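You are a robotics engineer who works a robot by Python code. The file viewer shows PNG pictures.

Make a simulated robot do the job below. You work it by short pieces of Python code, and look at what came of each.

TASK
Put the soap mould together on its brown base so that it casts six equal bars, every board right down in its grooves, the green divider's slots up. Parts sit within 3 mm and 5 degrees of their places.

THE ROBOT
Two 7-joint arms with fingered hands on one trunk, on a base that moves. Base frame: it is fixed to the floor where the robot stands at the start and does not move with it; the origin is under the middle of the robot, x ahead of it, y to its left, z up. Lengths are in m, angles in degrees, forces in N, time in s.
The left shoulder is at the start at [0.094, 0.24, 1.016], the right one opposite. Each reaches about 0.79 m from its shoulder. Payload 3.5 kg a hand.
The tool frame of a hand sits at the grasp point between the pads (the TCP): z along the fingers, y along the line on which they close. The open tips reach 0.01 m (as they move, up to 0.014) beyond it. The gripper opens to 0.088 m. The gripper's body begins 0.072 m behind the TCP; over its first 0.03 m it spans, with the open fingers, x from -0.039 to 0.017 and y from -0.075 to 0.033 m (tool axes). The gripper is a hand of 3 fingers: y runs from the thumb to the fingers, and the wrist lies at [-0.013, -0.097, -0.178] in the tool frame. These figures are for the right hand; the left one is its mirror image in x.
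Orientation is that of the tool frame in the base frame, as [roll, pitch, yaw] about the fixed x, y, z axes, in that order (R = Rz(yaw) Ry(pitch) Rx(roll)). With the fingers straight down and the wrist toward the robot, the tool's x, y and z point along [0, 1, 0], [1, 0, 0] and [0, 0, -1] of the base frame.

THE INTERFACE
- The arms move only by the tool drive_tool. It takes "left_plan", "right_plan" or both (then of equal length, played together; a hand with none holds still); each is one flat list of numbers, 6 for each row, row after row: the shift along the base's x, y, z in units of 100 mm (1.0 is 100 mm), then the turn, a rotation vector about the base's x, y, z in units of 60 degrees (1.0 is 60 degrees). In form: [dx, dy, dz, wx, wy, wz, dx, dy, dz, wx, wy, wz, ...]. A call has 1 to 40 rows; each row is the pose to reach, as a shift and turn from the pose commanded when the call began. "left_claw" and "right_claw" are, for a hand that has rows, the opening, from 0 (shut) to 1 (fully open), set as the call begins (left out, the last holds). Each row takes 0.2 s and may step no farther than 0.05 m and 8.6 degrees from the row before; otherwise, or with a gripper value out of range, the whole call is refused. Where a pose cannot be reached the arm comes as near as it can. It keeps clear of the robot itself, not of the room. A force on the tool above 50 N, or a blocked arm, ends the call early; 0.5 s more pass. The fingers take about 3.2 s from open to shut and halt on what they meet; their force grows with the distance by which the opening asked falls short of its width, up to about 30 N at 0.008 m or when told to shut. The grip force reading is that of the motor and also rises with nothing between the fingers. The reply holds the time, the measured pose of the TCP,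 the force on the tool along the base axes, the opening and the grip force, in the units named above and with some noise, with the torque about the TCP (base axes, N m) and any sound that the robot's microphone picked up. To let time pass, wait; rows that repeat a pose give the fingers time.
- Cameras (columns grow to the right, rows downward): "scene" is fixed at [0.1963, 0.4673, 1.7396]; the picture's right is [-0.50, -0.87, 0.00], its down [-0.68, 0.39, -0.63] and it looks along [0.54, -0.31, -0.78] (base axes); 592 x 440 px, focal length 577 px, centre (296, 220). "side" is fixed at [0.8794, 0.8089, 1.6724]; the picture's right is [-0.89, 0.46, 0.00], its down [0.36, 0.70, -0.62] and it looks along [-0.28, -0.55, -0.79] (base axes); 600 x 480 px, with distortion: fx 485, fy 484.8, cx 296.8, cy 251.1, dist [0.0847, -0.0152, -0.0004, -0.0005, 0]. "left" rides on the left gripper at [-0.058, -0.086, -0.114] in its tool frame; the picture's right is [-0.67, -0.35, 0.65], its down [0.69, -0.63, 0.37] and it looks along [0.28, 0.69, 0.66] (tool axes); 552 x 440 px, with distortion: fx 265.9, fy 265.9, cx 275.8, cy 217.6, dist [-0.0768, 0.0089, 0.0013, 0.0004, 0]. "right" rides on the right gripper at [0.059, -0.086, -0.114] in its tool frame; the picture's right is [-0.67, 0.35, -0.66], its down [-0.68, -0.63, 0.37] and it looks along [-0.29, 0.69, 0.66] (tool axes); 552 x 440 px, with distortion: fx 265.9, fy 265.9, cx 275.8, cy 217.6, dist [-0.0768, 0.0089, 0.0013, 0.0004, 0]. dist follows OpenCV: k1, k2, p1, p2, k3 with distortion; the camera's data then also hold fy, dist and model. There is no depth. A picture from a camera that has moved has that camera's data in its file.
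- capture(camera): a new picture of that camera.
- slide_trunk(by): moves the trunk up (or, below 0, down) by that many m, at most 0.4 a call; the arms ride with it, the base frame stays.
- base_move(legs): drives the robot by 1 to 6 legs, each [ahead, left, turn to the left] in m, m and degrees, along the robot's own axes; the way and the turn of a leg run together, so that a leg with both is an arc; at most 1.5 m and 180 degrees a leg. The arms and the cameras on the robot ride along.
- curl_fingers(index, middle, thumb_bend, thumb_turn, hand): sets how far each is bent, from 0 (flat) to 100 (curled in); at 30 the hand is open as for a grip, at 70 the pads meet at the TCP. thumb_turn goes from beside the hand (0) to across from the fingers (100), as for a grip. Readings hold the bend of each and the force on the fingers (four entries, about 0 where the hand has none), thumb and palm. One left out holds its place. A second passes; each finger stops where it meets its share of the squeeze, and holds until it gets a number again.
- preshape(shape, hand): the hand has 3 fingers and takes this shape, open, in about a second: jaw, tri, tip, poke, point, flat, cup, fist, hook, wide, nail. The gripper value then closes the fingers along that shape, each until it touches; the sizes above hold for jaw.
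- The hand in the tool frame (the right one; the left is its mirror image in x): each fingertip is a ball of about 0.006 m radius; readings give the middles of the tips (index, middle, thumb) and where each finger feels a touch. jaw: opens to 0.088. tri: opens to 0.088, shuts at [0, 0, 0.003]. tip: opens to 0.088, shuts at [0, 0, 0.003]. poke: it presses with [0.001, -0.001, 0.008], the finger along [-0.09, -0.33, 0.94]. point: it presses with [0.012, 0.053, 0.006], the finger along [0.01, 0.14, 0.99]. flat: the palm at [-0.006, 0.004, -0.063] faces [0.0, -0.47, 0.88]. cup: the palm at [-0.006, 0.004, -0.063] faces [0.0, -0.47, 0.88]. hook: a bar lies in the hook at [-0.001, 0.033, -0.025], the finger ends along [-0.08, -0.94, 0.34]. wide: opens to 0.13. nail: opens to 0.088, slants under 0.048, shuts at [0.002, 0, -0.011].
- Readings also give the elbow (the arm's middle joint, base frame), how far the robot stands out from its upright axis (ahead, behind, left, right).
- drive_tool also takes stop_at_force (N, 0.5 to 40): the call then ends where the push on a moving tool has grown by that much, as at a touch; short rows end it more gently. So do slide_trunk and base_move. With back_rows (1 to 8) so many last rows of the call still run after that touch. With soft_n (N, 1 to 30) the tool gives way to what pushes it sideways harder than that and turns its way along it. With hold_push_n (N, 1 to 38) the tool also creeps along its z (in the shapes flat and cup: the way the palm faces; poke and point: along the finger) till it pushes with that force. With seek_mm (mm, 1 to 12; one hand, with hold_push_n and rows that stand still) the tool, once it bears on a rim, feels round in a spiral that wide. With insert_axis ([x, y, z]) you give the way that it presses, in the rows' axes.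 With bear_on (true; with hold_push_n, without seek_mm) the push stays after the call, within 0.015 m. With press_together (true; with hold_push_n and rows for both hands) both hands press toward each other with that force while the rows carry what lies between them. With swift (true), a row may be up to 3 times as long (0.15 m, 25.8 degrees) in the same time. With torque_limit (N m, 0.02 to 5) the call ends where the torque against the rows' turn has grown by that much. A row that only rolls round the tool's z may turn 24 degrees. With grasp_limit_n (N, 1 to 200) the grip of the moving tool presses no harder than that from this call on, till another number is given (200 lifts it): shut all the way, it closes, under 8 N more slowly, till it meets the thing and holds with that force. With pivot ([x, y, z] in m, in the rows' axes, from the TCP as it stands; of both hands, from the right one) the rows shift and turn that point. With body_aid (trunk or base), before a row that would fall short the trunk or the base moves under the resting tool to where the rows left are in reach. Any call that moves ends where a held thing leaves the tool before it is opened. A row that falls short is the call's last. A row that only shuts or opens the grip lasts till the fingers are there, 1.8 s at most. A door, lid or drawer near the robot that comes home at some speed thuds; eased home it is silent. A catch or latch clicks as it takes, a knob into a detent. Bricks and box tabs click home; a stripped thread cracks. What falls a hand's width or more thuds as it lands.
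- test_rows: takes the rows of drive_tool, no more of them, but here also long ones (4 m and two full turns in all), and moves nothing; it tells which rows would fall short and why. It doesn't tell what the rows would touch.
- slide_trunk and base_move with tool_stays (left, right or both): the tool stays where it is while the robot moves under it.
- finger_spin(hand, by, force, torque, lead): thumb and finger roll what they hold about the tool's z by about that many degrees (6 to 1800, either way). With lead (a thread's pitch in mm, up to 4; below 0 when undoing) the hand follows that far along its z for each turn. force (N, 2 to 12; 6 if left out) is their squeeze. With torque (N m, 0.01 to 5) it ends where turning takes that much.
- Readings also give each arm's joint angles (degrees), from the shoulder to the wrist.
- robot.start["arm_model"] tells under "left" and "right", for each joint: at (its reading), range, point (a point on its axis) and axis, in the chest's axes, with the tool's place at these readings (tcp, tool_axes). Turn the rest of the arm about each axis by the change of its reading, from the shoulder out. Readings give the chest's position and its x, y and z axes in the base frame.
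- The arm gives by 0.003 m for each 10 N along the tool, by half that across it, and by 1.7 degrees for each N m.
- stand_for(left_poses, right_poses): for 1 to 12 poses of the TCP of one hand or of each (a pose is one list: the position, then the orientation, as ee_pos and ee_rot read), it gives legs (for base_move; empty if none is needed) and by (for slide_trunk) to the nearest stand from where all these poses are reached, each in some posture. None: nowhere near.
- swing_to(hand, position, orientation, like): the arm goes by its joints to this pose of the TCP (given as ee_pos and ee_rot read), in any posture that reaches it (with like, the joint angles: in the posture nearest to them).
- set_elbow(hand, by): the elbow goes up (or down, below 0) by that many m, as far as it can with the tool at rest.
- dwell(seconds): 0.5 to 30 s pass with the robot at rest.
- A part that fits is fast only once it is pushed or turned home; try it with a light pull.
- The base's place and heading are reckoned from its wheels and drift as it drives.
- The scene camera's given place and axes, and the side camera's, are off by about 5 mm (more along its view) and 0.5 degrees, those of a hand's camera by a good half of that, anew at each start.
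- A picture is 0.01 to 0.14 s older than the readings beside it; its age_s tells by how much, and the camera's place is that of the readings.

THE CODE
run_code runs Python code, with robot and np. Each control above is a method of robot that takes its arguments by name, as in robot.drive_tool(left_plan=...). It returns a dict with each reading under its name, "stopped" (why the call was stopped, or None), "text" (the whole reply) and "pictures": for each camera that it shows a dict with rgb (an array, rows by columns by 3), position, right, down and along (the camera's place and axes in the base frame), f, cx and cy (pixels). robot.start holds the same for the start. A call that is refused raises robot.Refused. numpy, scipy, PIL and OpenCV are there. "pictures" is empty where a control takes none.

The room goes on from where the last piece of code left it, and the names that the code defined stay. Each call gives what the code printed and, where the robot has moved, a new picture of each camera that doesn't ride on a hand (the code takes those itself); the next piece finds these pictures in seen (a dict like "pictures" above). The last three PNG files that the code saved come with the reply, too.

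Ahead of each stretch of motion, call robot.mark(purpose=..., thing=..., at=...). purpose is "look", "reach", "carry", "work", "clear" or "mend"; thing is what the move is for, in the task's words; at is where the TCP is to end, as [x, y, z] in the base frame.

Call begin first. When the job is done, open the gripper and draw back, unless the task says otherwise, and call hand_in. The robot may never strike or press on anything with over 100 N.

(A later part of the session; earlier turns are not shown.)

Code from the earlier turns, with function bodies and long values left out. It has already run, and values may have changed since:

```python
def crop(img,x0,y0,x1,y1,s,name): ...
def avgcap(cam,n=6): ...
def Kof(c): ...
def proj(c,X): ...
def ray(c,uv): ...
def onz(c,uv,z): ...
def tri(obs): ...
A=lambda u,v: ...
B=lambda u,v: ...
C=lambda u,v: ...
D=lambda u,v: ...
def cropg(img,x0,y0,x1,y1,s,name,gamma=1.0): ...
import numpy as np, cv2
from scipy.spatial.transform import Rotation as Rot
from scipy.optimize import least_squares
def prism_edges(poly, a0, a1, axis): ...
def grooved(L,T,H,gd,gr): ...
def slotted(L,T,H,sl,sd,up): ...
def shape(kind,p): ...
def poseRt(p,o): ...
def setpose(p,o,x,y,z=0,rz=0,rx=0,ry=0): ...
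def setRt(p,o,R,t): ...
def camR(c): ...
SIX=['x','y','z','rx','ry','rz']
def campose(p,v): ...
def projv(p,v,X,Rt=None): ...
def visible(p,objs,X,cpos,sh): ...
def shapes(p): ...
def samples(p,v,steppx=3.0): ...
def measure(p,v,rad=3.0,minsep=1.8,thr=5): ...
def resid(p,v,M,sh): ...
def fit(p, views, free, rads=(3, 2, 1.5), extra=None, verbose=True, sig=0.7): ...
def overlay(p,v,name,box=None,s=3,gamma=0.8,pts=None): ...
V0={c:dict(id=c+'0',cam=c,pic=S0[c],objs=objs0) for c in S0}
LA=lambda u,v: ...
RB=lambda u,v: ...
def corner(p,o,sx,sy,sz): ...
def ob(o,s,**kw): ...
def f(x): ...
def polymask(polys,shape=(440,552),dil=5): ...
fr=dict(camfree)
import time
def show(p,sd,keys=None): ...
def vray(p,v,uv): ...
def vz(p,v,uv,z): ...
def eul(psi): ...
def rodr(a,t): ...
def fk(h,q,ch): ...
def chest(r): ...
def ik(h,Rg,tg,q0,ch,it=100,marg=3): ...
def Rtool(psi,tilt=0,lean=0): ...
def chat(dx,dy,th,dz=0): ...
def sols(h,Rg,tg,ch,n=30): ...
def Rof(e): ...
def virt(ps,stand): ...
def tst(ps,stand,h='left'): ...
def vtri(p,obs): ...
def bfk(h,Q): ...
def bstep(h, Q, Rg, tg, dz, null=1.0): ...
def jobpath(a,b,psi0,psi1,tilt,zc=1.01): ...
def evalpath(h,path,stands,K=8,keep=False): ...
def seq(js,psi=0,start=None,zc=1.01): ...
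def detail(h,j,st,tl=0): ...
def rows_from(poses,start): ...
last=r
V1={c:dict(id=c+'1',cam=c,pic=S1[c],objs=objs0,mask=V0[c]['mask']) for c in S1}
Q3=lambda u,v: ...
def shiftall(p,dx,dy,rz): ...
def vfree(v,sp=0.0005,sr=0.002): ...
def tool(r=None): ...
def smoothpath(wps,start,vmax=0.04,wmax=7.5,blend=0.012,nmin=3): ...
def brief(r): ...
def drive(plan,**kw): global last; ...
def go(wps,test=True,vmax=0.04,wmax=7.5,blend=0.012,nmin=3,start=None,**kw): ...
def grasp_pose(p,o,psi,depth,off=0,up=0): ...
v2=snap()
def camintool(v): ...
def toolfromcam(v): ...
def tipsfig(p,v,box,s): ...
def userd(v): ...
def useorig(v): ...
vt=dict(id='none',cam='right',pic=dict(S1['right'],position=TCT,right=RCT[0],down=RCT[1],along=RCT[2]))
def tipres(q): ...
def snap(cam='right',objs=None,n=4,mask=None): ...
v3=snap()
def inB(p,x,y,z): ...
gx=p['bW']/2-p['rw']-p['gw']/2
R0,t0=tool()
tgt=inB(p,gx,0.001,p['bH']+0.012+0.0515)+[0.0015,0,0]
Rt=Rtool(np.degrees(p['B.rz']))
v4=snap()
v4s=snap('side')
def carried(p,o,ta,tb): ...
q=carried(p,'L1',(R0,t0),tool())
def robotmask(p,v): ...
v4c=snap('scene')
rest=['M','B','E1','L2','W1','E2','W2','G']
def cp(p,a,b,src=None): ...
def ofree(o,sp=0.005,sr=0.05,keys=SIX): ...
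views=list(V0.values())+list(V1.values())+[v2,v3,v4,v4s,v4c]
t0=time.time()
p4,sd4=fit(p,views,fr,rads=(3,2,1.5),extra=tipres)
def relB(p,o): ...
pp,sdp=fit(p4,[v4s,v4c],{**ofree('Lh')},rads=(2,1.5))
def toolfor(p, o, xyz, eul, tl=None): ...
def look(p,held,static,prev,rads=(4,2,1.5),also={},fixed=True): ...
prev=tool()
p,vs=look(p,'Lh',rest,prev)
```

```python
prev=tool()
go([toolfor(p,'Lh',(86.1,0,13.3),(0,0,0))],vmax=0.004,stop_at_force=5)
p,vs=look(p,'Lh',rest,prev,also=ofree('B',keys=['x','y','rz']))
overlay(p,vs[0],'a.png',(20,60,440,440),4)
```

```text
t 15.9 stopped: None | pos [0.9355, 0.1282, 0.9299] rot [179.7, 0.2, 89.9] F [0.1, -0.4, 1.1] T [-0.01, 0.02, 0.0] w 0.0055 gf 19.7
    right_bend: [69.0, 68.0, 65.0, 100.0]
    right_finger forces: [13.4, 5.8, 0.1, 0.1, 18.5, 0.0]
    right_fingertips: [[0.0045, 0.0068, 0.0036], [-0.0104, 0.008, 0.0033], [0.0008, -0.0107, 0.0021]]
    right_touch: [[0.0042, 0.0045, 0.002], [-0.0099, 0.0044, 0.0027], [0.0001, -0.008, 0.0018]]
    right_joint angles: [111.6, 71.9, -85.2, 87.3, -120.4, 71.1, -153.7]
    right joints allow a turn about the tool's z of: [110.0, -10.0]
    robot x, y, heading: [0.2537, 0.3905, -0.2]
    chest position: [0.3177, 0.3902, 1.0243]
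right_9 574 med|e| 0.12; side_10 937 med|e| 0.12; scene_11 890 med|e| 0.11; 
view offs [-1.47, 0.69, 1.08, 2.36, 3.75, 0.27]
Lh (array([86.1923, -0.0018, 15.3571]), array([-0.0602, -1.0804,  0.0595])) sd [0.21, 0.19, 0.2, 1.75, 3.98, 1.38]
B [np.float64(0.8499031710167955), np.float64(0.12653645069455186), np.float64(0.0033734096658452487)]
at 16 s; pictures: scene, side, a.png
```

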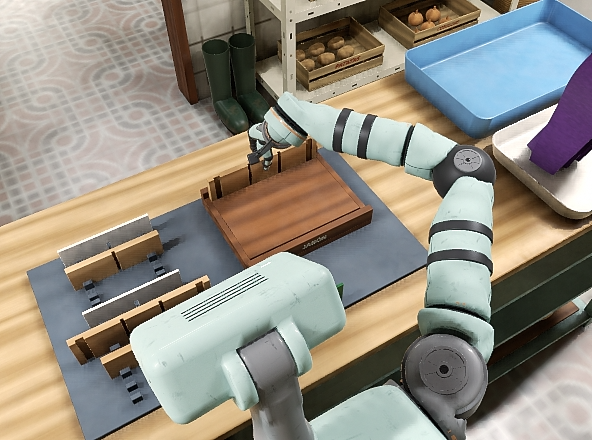

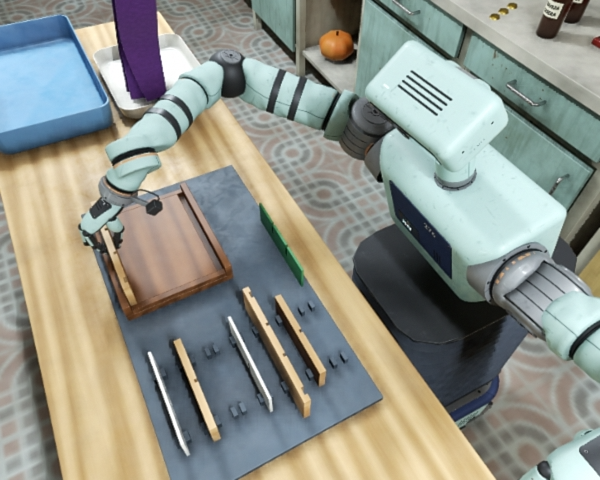

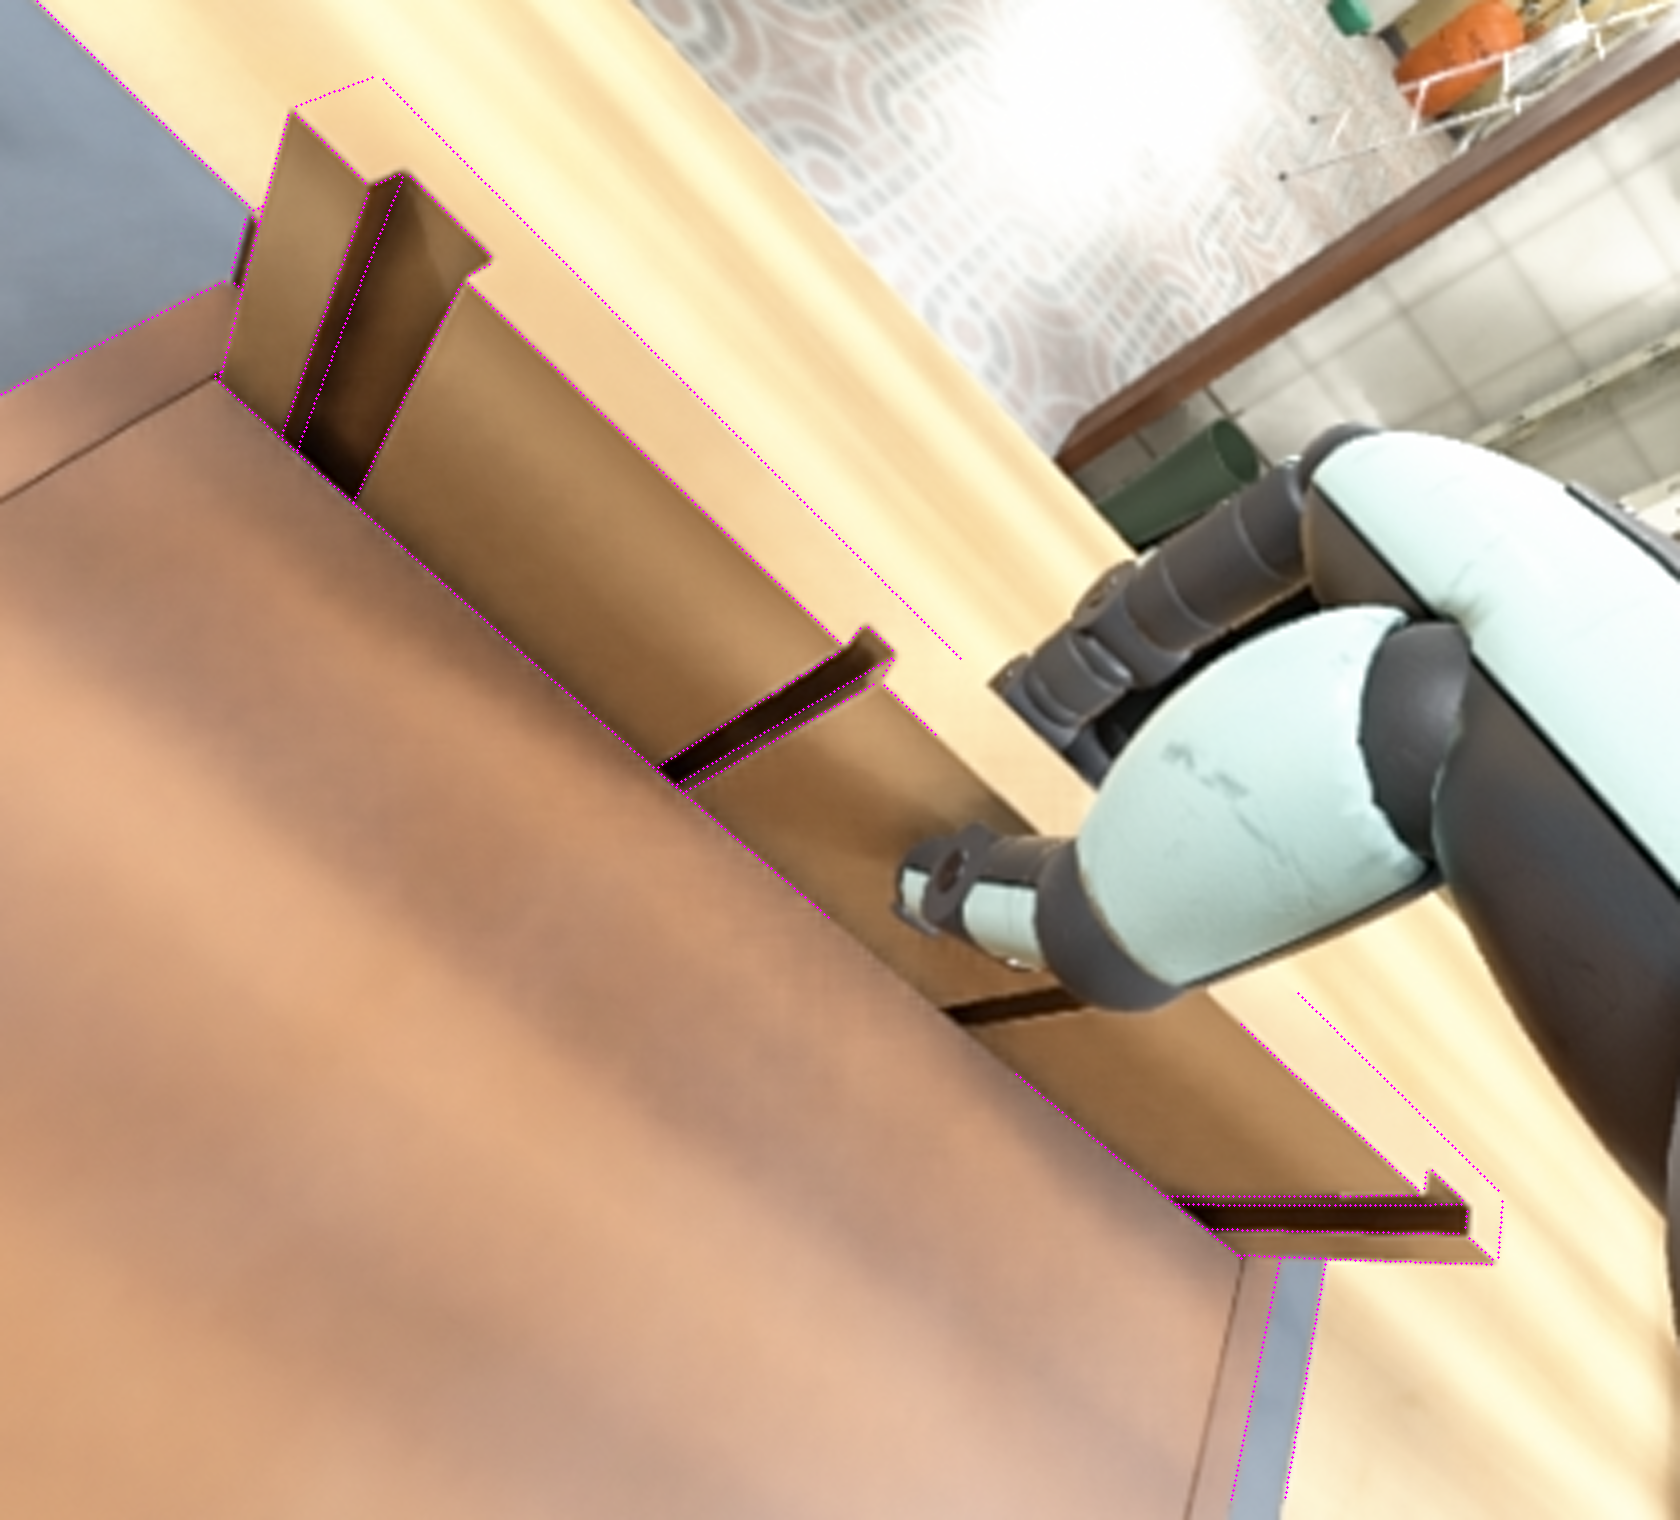

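```python
def toolv(p,v):
    Rc,tc=campose(p,v); Rm,tm=campose(p,vt); R=Rc.T@Rm; return R,tc-R@tm
allv=[v4,vs[0]]
T=toolv(p,vs[0]); print(T[1],Rot.from_matrix(T[0]).as_euler('xyz',degrees=True))
fl=lambda a:[round(float(x),4) for x in a]
robot.mark(purpose='clear',thing='first long side board',at=fl(T[1]+[0,0,0.05]))
drive([0]*6,right_claw=0.4)
g=grasp_pose(p,'L2',0,0.016,0.001); g=(g[0],g[1]+g[0][:,1]*0.0008)
robot.mark(purpose='reach',thing='second long side board',at=fl(g[1]))
go([(T[0],T[1]+[0,0,0.06],1.3),(g[0],g[1]+[0,0,0.075]),(g[0],g[1],2.2)],start=T)
cp(p,'Lh','Lf'); p['Lf.ry']=0
static=['M','B','E1','L2','W1','E2','W2','G','Lf']
p,vs=look(p,None,static,None,also=ofree('Lf'))
T=toolv(p,vs[0]); print('err in tool',T[0].T@(g[1]-T[1])*1e3,Rot.from_matrix(g[0]@T[0].T).as_rotvec(degrees=True))
overlay(p,vs[0],'a.png',(20,60,440,440),3)
```

```text
[0.9358 0.1282 0.9284] [179.4575   0.2768  89.8998]
t 17.5 stopped: None | pos [0.9359, 0.1273, 0.9268] rot [179.8, 0.2, 89.9] F [0.4, -0.7, 0.6] T [-0.02, -0.02, 0.0] w 0.0342 gf 0.0
    right_mean force: [0.36, -0.01, 0.7]
    right_bend: [54.0, 54.0, 54.0, 100.0]
    right_finger forces: [0.0, 0.0, 0.0, 0.0, 0.0, 0.0]
    right_fingertips: [[0.0056, 0.0238, 0.0033], [-0.0103, 0.0242, 0.0037], [-0.0007, -0.0246, 0.0028]]
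    right_joint angles: [111.5, 71.9, -85.2, 87.2, -120.4, 71.0, -153.8]
    right joints allow a turn about the tool's z of: [110.0, -10.0]
    robot x, y, heading: [0.2537, 0.3905, -0.2]
    chest position: [0.3178, 0.3903, 1.0242]
t 21.5 stopped: None | pos [0.7458, 0.4552, 0.9114] rot [-179.8, -0.2, 90.2] F [-0.6, -0.3, -0.1] T [0.01, 0.0, 0.0] w 0.0342 gf 0.1
    right_bend: [54.0, 54.0, 54.0, 100.0]
    right_finger forces: [0.0, 0.0, 0.1, 0.0, 0.0, 0.0]
    right_fingertips: [[0.0056, 0.0238, 0.0033], [-0.0103, 0.0242, 0.0037], [-0.0007, -0.0246, 0.0028]]
    right_joint angles: [128.0, 33.2, -86.9, 107.5, -137.6, 99.7, -106.2]
    right joints allow a turn about the tool's z of: [80.0, -60.0]
    robot x, y, heading: [0.2537, 0.3905, -0.2]
    chest position: [0.3175, 0.3909, 1.025]
right_12 1352 med|e| 0.19; side_13 818 med|e| 0.11; scene_14 374 med|e| 0.12; 
view offs [1.31, -0.29, -0.2, -2.12, -4.21, -1.4]
Lf (array([84.7176,  0.4228, 15.5582]), array([-0.061 ,  0.7659,  0.0095]))
err in tool [-1.0842 -0.3348 -0.2739] [-0.2519 -0.4707 -0.0277]
at 21 s; pictures: scene, side, a.png
```

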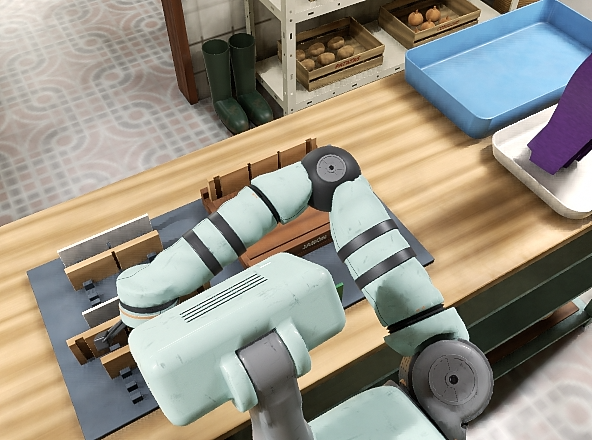

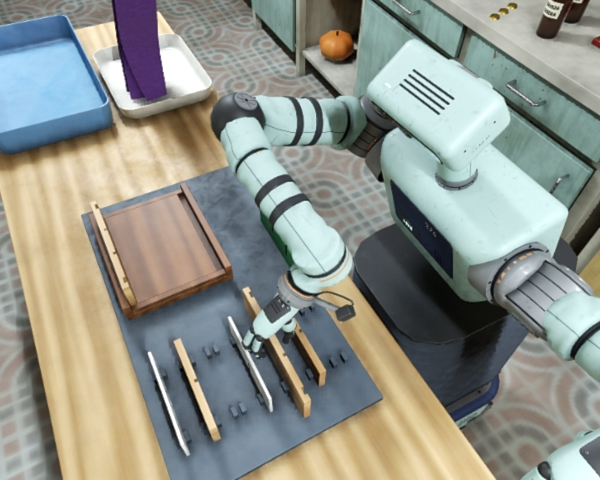

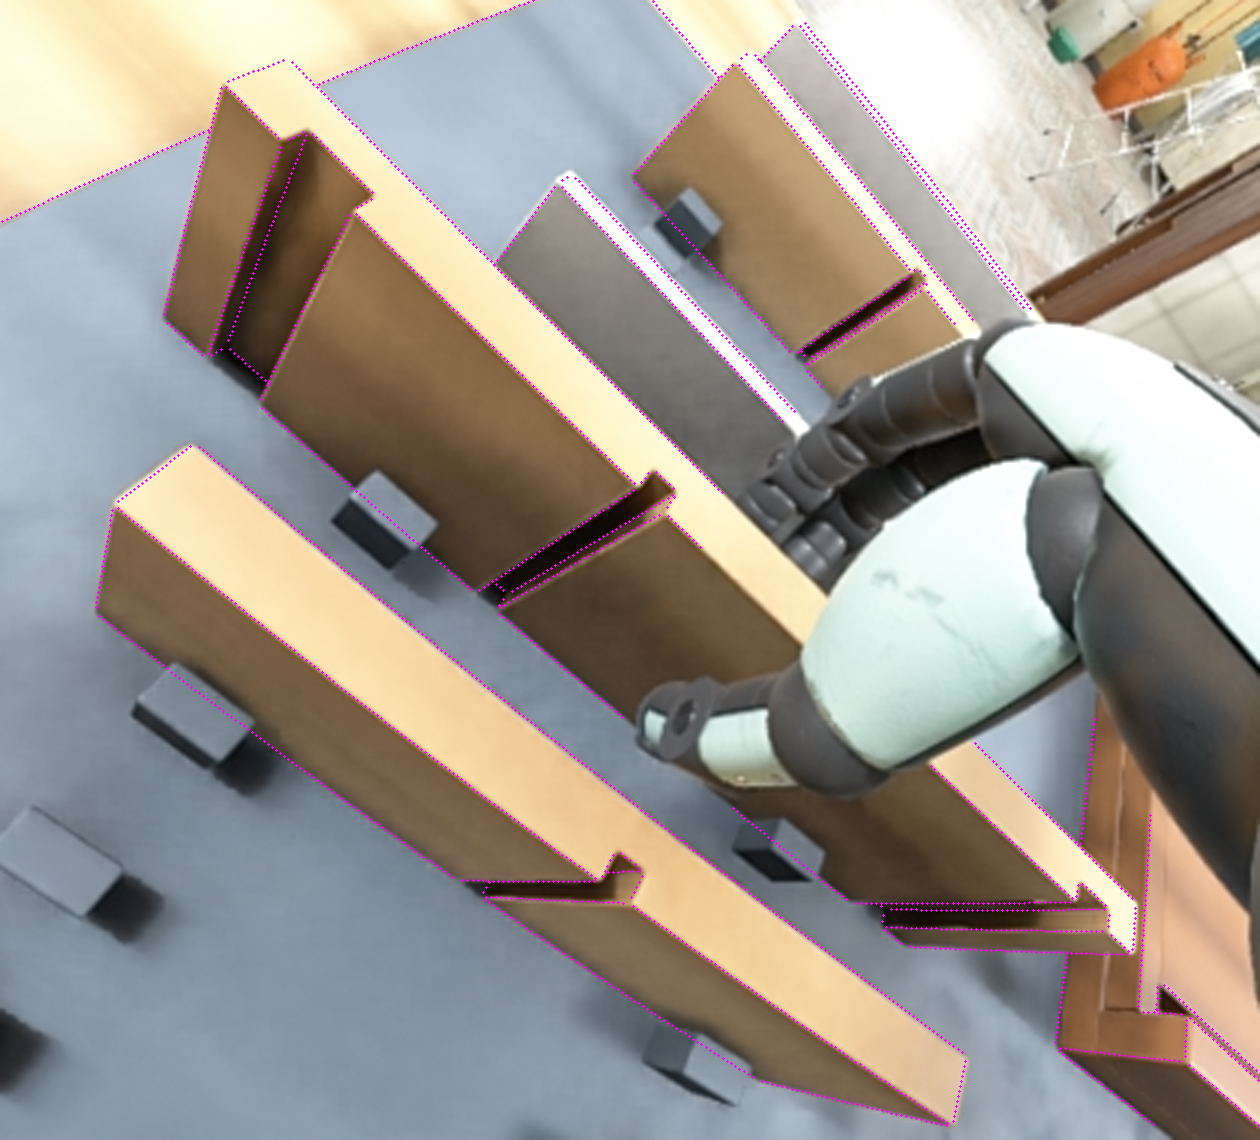

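```python
v5=vs[0]
drive([0]*6,right_claw=0.0,grasp_limit_n=20)
assert last['right_gripper_force']>15 and last['right_finger forces'][4]>10
cp(p,'L2','Ln'); static.remove('L2')
h=toolfor(p,'Ln',(-85,0,53),(0,0,179.6),T)
robot.mark(purpose='carry',thing='second long side board',at=fl(h[1]-[0,0,0.038]))
mid=np.r_[(T[1][:2]+h[1][:2])/2,1.01]
go([(T[0],T[1]+[0,0,0.02],2.5),(T[0],T[1]+[0,0,0.095]),(Rtool(-90),mid),(h[0],np.r_[h[1][:2],1.0]),(h[0],h[1],1.5)],start=T)
p,vs=look(p,'Ln',static,T,rads=(8,4,2,1.5))
overlay(p,vs[0],'a.png',(20,60,440,440),3)
```

```text
t 23.5 stopped: None | pos [0.7463, 0.455, 0.9115] rot [-179.6, -0.1, 90.0] F [0.6, -0.5, -0.3] T [-0.01, 0.05, -0.09] w 0.0034 gf 20.2
    right_mean force: [0.16, 0.07, 0.06]
    right_bend: [70.0, 70.0, 65.0, 100.0]
    right_finger forces: [15.3, 7.0, 0.0, 0.1, 21.7, 0.0]
    right_fingertips: [[0.0119, 0.0049, 0.0033], [-0.0095, 0.0065, 0.0025], [0.0014, -0.0134, 0.0026]]
    right_touch: [[0.0124, 0.0022, 0.0034], [-0.0101, 0.0017, 0.0028], [0.0004, -0.0102, 0.0034]]
    right_joint angles: [128.0, 33.2, -86.9, 107.4, -137.5, 99.8, -106.2]
    right joints allow a turn about the tool's z of: [80.0, -60.0]
    robot x, y, heading: [0.2537, 0.3905, -0.2]
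    chest position: [0.3177, 0.3908, 1.0249]
t 30.0 stopped: None | pos [0.7647, 0.1211, 0.9662] rot [-179.9, -0.3, -90.1] F [0.1, -0.7, -1.7] T [0.01, 0.01, -0.02] w 0.004 gf 19.6
    right_bend: [69.0, 70.0, 65.0, 99.0]
    right_finger forces: [13.1, 6.3, 0.0, 0.0, 19.6, 0.1]
    right_fingertips: [[0.0067, 0.007, 0.0027], [-0.007, 0.0049, 0.0029], [0.0037, -0.0121, 0.0034]]
    right_touch: [[0.0072, 0.004, 0.003], [-0.0071, 0.0012, 0.0036], [0.0034, -0.0094, 0.0027]]
    right_joint angles: [132.4, 64.0, -112.7, 77.8, -99.3, 148.2, -26.0]
    right joints allow a turn about the tool's z of: [140.0, -200.0]
    robot x, y, heading: [0.2537, 0.3905, -0.2]
    chest position: [0.319, 0.3881, 1.0239]
right_15 515 med|e| 0.21; side_16 796 med|e| 0.14; scene_17 820 med|e| 0.12; 
view offs [-3.08, 2.03, -1.05, 2.76, 8.53, 3.55]
Ln (array([-81.7775,  -4.287 ,  55.7737]), array([ -2.0695,  -0.4898, 177.1111])) sd [0.21, 0.16, 0.24, 2.14, 4.15, 1.11]
at 30 s; pictures: scene, side, a.png
```

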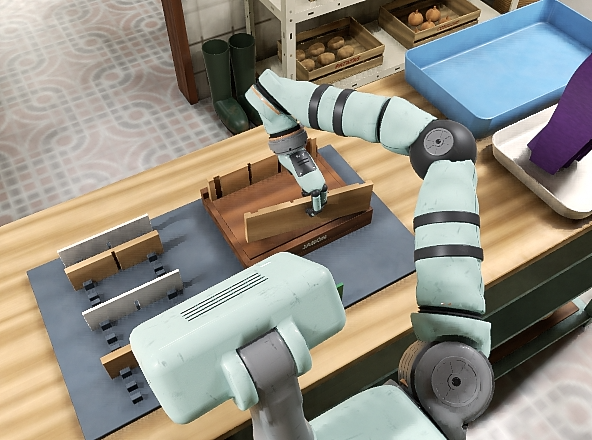

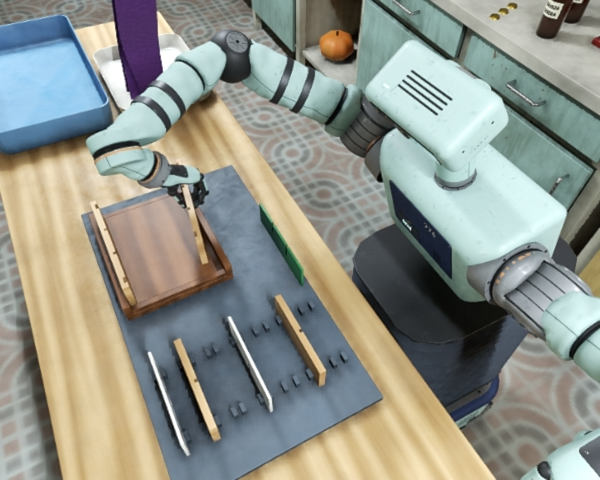

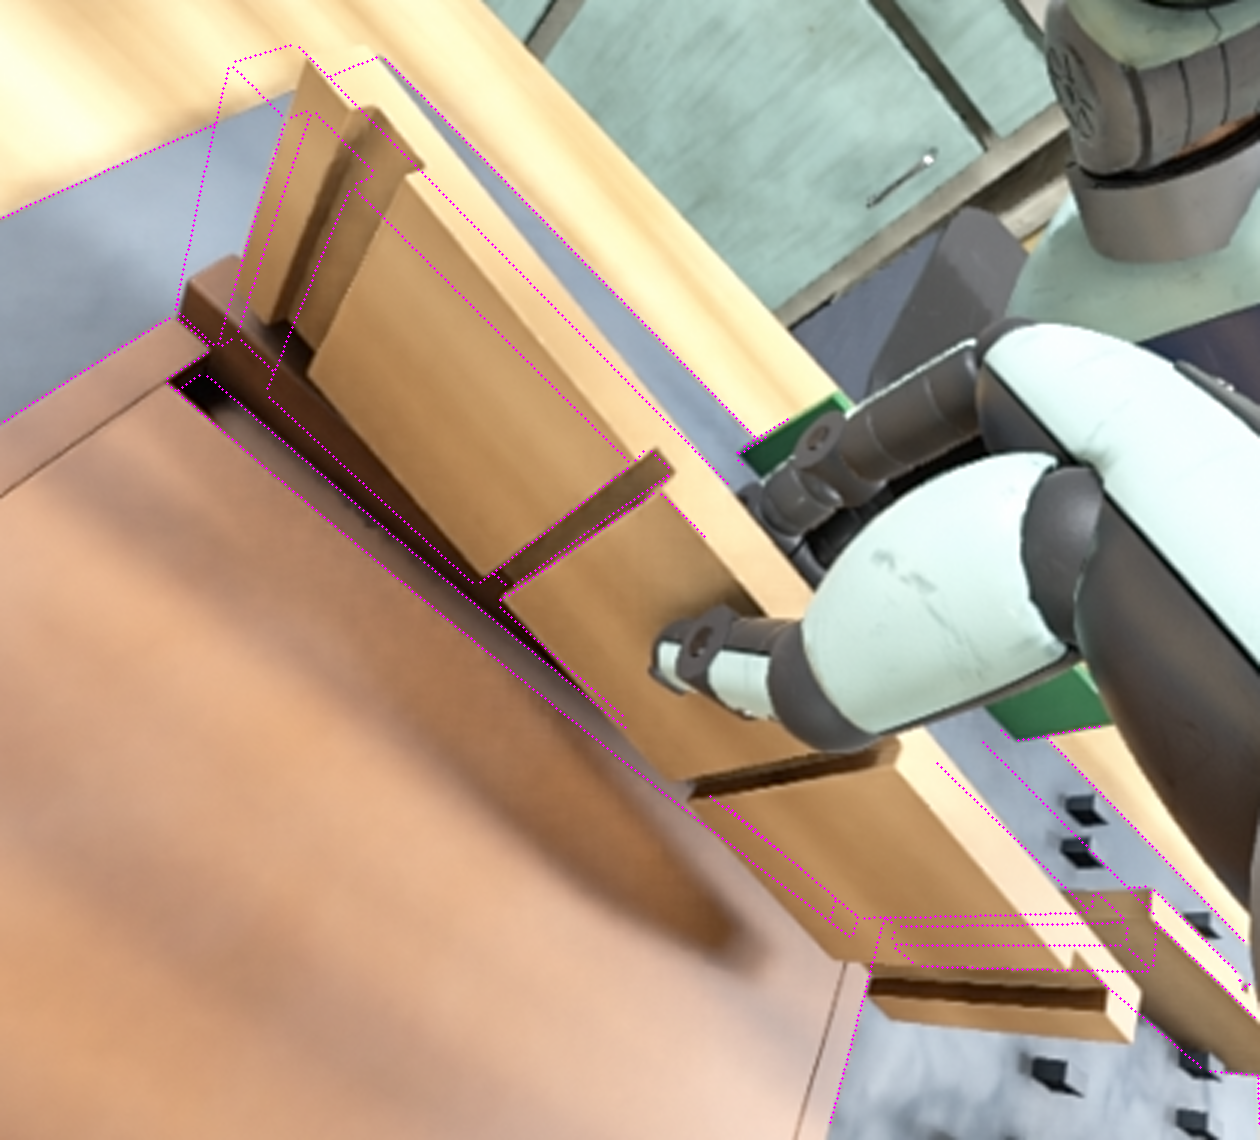

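```python
def ptinit(p,o,v,pairs):
    ks=[o+'.'+k for k in SIX]; x0=np.array([p[k] for k in ks])
    def f(x):
        q=dict(p); q.update(zip(ks,x)); R,t=poseRt(q,o)
        return np.r_[(projv(q,v,np.array([a for a,b in pairs])@R.T+t)-np.array([b for a,b in pairs])).ravel(),(x-x0)/np.array([.02,.02,.02,.3,.3,.3])]
    s=least_squares(f,x0,x_scale=.01); q=dict(p); q.update(zip(ks,s.x)); print(s.fun.round(1)); return q
a_,b_,c_=p['LT']/2,p['LL']/2,p['LH']; w_=p['wy']-p['ww']/2; n_=p['ny']-p['nw']/2
q=ptinit(p,'Ln',vs[0],[((-a_,b_,c_),Q3(307,58)),((-a_,w_,c_),Q3(407,175)),((-a_,w_,0),Q3(308,375)),((-a_,-b_,c_),Q3(1134,1041)),((-a_,-b_,0),Q3(893,1021)),((-a_,n_,0),Q3(503,597)),((-a_,n_,c_),Q3(660,490))])
q,sd=fit(q,vs,{**vfree(vs[0],.003,.01),**ofree('Ln')},rads=(3,2,1.5)); print(relB(q,'Ln')); show(q,sd)
pp,_=fit(q,vs[:1],{**vfree(vs[0],.003,.01),**ofree('Ln')},rads=(2,1.5)); print('hand',relB(pp,'Ln'))
pp,_=fit(q,vs[1:],{**ofree('Ln'),**ofree('Lf')},rads=(2,1.5)); print('fixed',relB(pp,'Ln'),relB(pp,'Lf'))
p=q
overlay(p,vs[0],'a.png',(20,60,440,440),3); overlay(p,vs[1],'b.png',(60,160,250,330),6); overlay(p,vs[2],'c.png',(180,120,400,300),5)
```

```text
[-1.5 -4.5 -1.5 -2.7  4.4  6.2 -7.  -2.7  1.2  2.6  5.2  6.9  0.4 -2.3 -1.2 -1.5 -0.1  0.2 -0.2 -0.2]
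right_15 448 med|e| 0.21; side_16 806 med|e| 0.14; scene_17 741 med|e| 0.11; 
(array([-103.1368,  -35.1648,   55.5398]), array([  0.4432,  -2.996 , 173.2347]))
v_right_15.x=-2.89(0.31)  v_right_15.y=0.89(0.37)  v_right_15.z=-0.45(0.18)  v_right_15.rx=-1.17(1.38)  v_right_15.ry=5.56(1.30)  v_right_15.rz=0.63(0.84)  Ln.x=746.89(0.35)  Ln.y=91.02(0.23)  Ln.z=55.54(0.31)  Ln.rx=7.74(4.06)  Ln.ry=-52.29(6.93)  Ln.rz=3026.89(3.76)
right_15 451 med|e| 0.22; 
hand (array([-103.0278,  -35.5596,   54.5227]), array([  0.2077,  -2.5831, 172.8182]))
side_16 815 med|e| 0.14; scene_17 749 med|e| 0.11; 
fixed (array([-100.6531,  -34.5685,   57.886 ]), array([  1.6957,  -2.3492, 171.8779])) (array([83.6041,  0.6202, 15.4833]), array([ 0.0309,  1.7071, -0.0027]))
at 30 s; pictures: a.png, b.png, c.png
```

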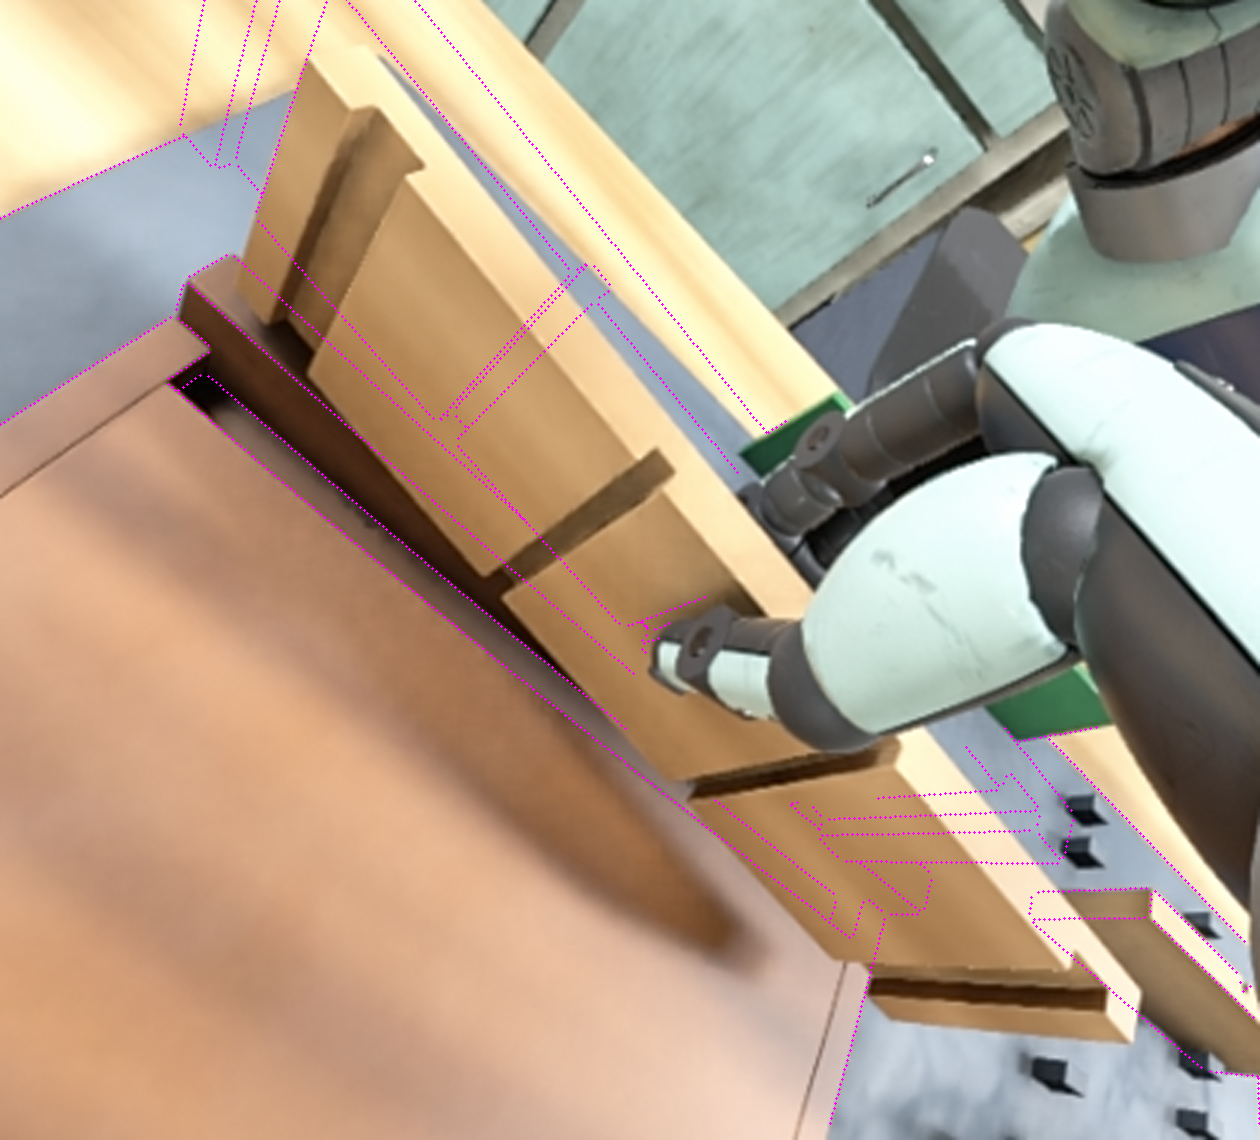

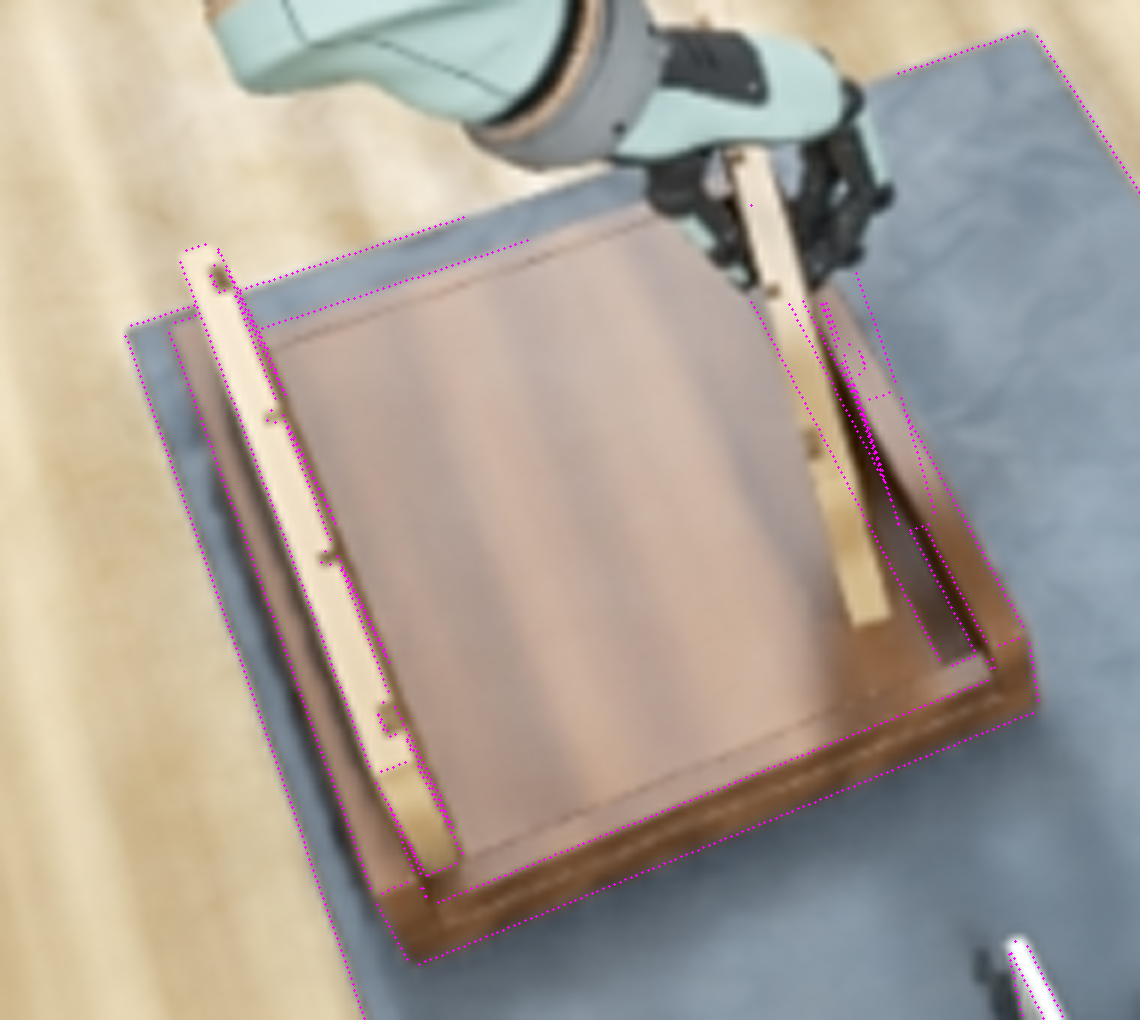

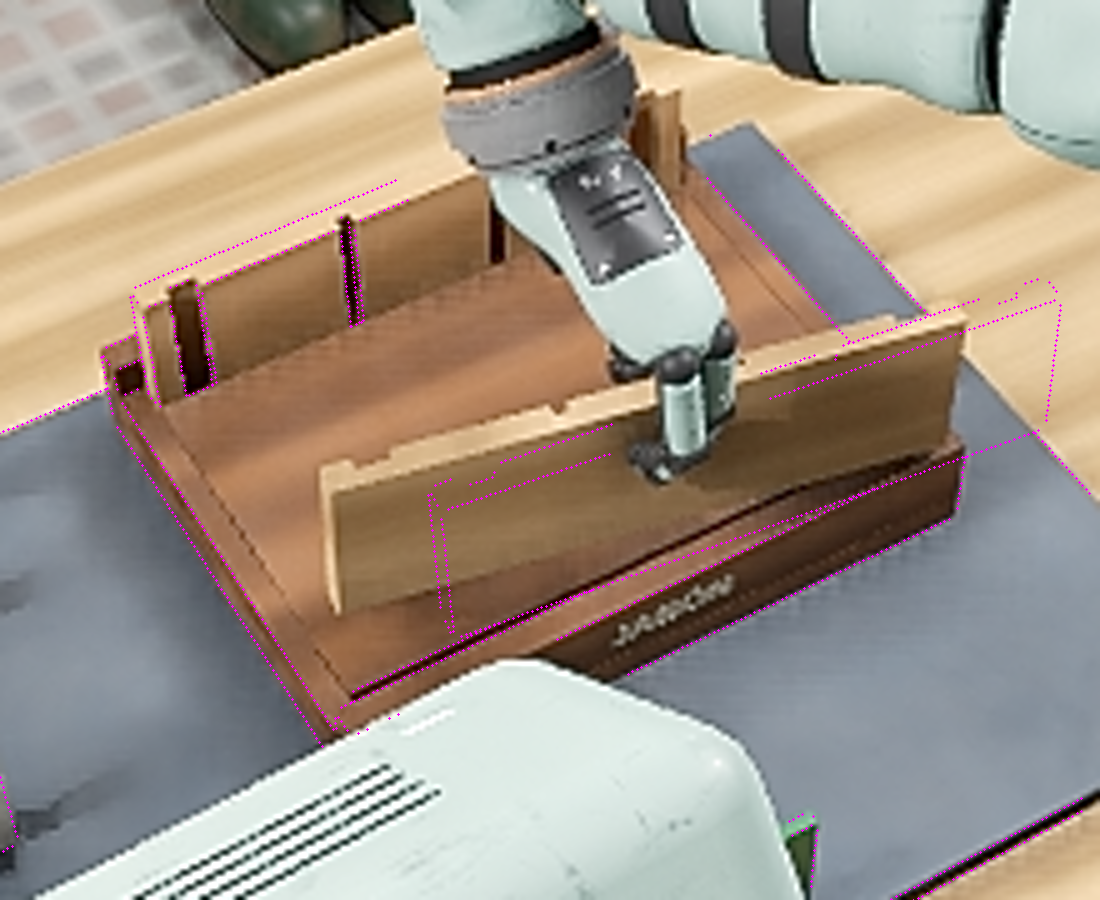

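```python
QC=lambda u,v:(20+(u+.5)/3-.5,60+(v+.5)/3-.5)
q=ptinit(p,'Ln',vs[0],[((-a_,b_,c_),QC(307,58)),((-a_,w_,c_),QC(407,175)),((-a_,w_,0),QC(308,375)),((-a_,-b_,c_),QC(1134,1041)),((-a_,-b_,0),QC(893,1021)),((-a_,n_,0),QC(503,597)),((-a_,n_,c_),QC(660,490))])
q,sd=fit(q,vs,{**vfree(vs[0],.003,.01),**ofree('Ln')},rads=(3,2,1.5)); print(relB(q,'Ln')); show(q,sd)
pp,_=fit(q,vs[:1],{**vfree(vs[0],.003,.01),**ofree('Ln')},rads=(2,1.5)); print('hand',relB(pp,'Ln'))
pp,_=fit(q,vs[1:],{**ofree('Ln'),**ofree('Lf')},rads=(2,1.5)); print('fixed',relB(pp,'Ln'),relB(pp,'Lf'))
p=q
overlay(p,vs[0],'a.png',(20,60,440,440),3); overlay(p,vs[1],'b.png',(60,160,250,330),6); overlay(p,vs[2],'c.png',(180,120,400,300),5)
T=toolv(p,vs[0]); h=toolfor(p,'Ln',(-85,0,47),(0,0,180),T); print(T[1],h[1],Rot.from_matrix(h[0]).as_euler('xyz',degrees=True))
```

```text
[ 0.2 -0.  -0.8  0.5  0.1 -0.1 -0.2  0.4 -0.2 -0.3 -0.1  0.4  0.8 -0.9  1.1  1.6 -0.1 -0.1  0.1 -0.2]
right_15 905 med|e| 0.17; side_16 847 med|e| 0.14; scene_17 841 med|e| 0.12; 
(array([-81.2065,  -3.3467,  53.1112]), array([ -1.6235,  -0.8324, 170.2067]))
v_right_15.x=-2.96(0.28)  v_right_15.y=2.04(0.20)  v_right_15.z=-1.02(0.10)  v_right_15.rx=2.97(0.72)  v_right_15.ry=7.92(0.91)  v_right_15.rz=3.22(0.42)  Ln.x=768.71(0.09)  Ln.y=122.92(0.11)  Ln.z=53.11(0.14)  Ln.rx=-28.33(0.95)  Ln.ry=-14.53(1.43)  Ln.rz=2974.04(0.73)
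right_15 905 med|e| 0.16; 
hand (array([-81.2835,  -3.4967,  52.8634]), array([ -1.7012,  -0.8771, 170.1287]))
side_16 851 med|e| 0.13; scene_17 847 med|e| 0.11; 
fixed (array([-80.5796,  -3.5259,  53.4544]), array([ -1.7454,  -0.091 , 170.4471])) (array([83.6041,  0.6202, 15.4833]), array([ 0.0309,  1.7071, -0.0027]))
[0.7669 0.1207 0.965 ] [0.7628 0.1252 0.9589] [-179.819    -1.9394  -80.4803]
at 30 s; pictures: a.png, b.png, c.png
```

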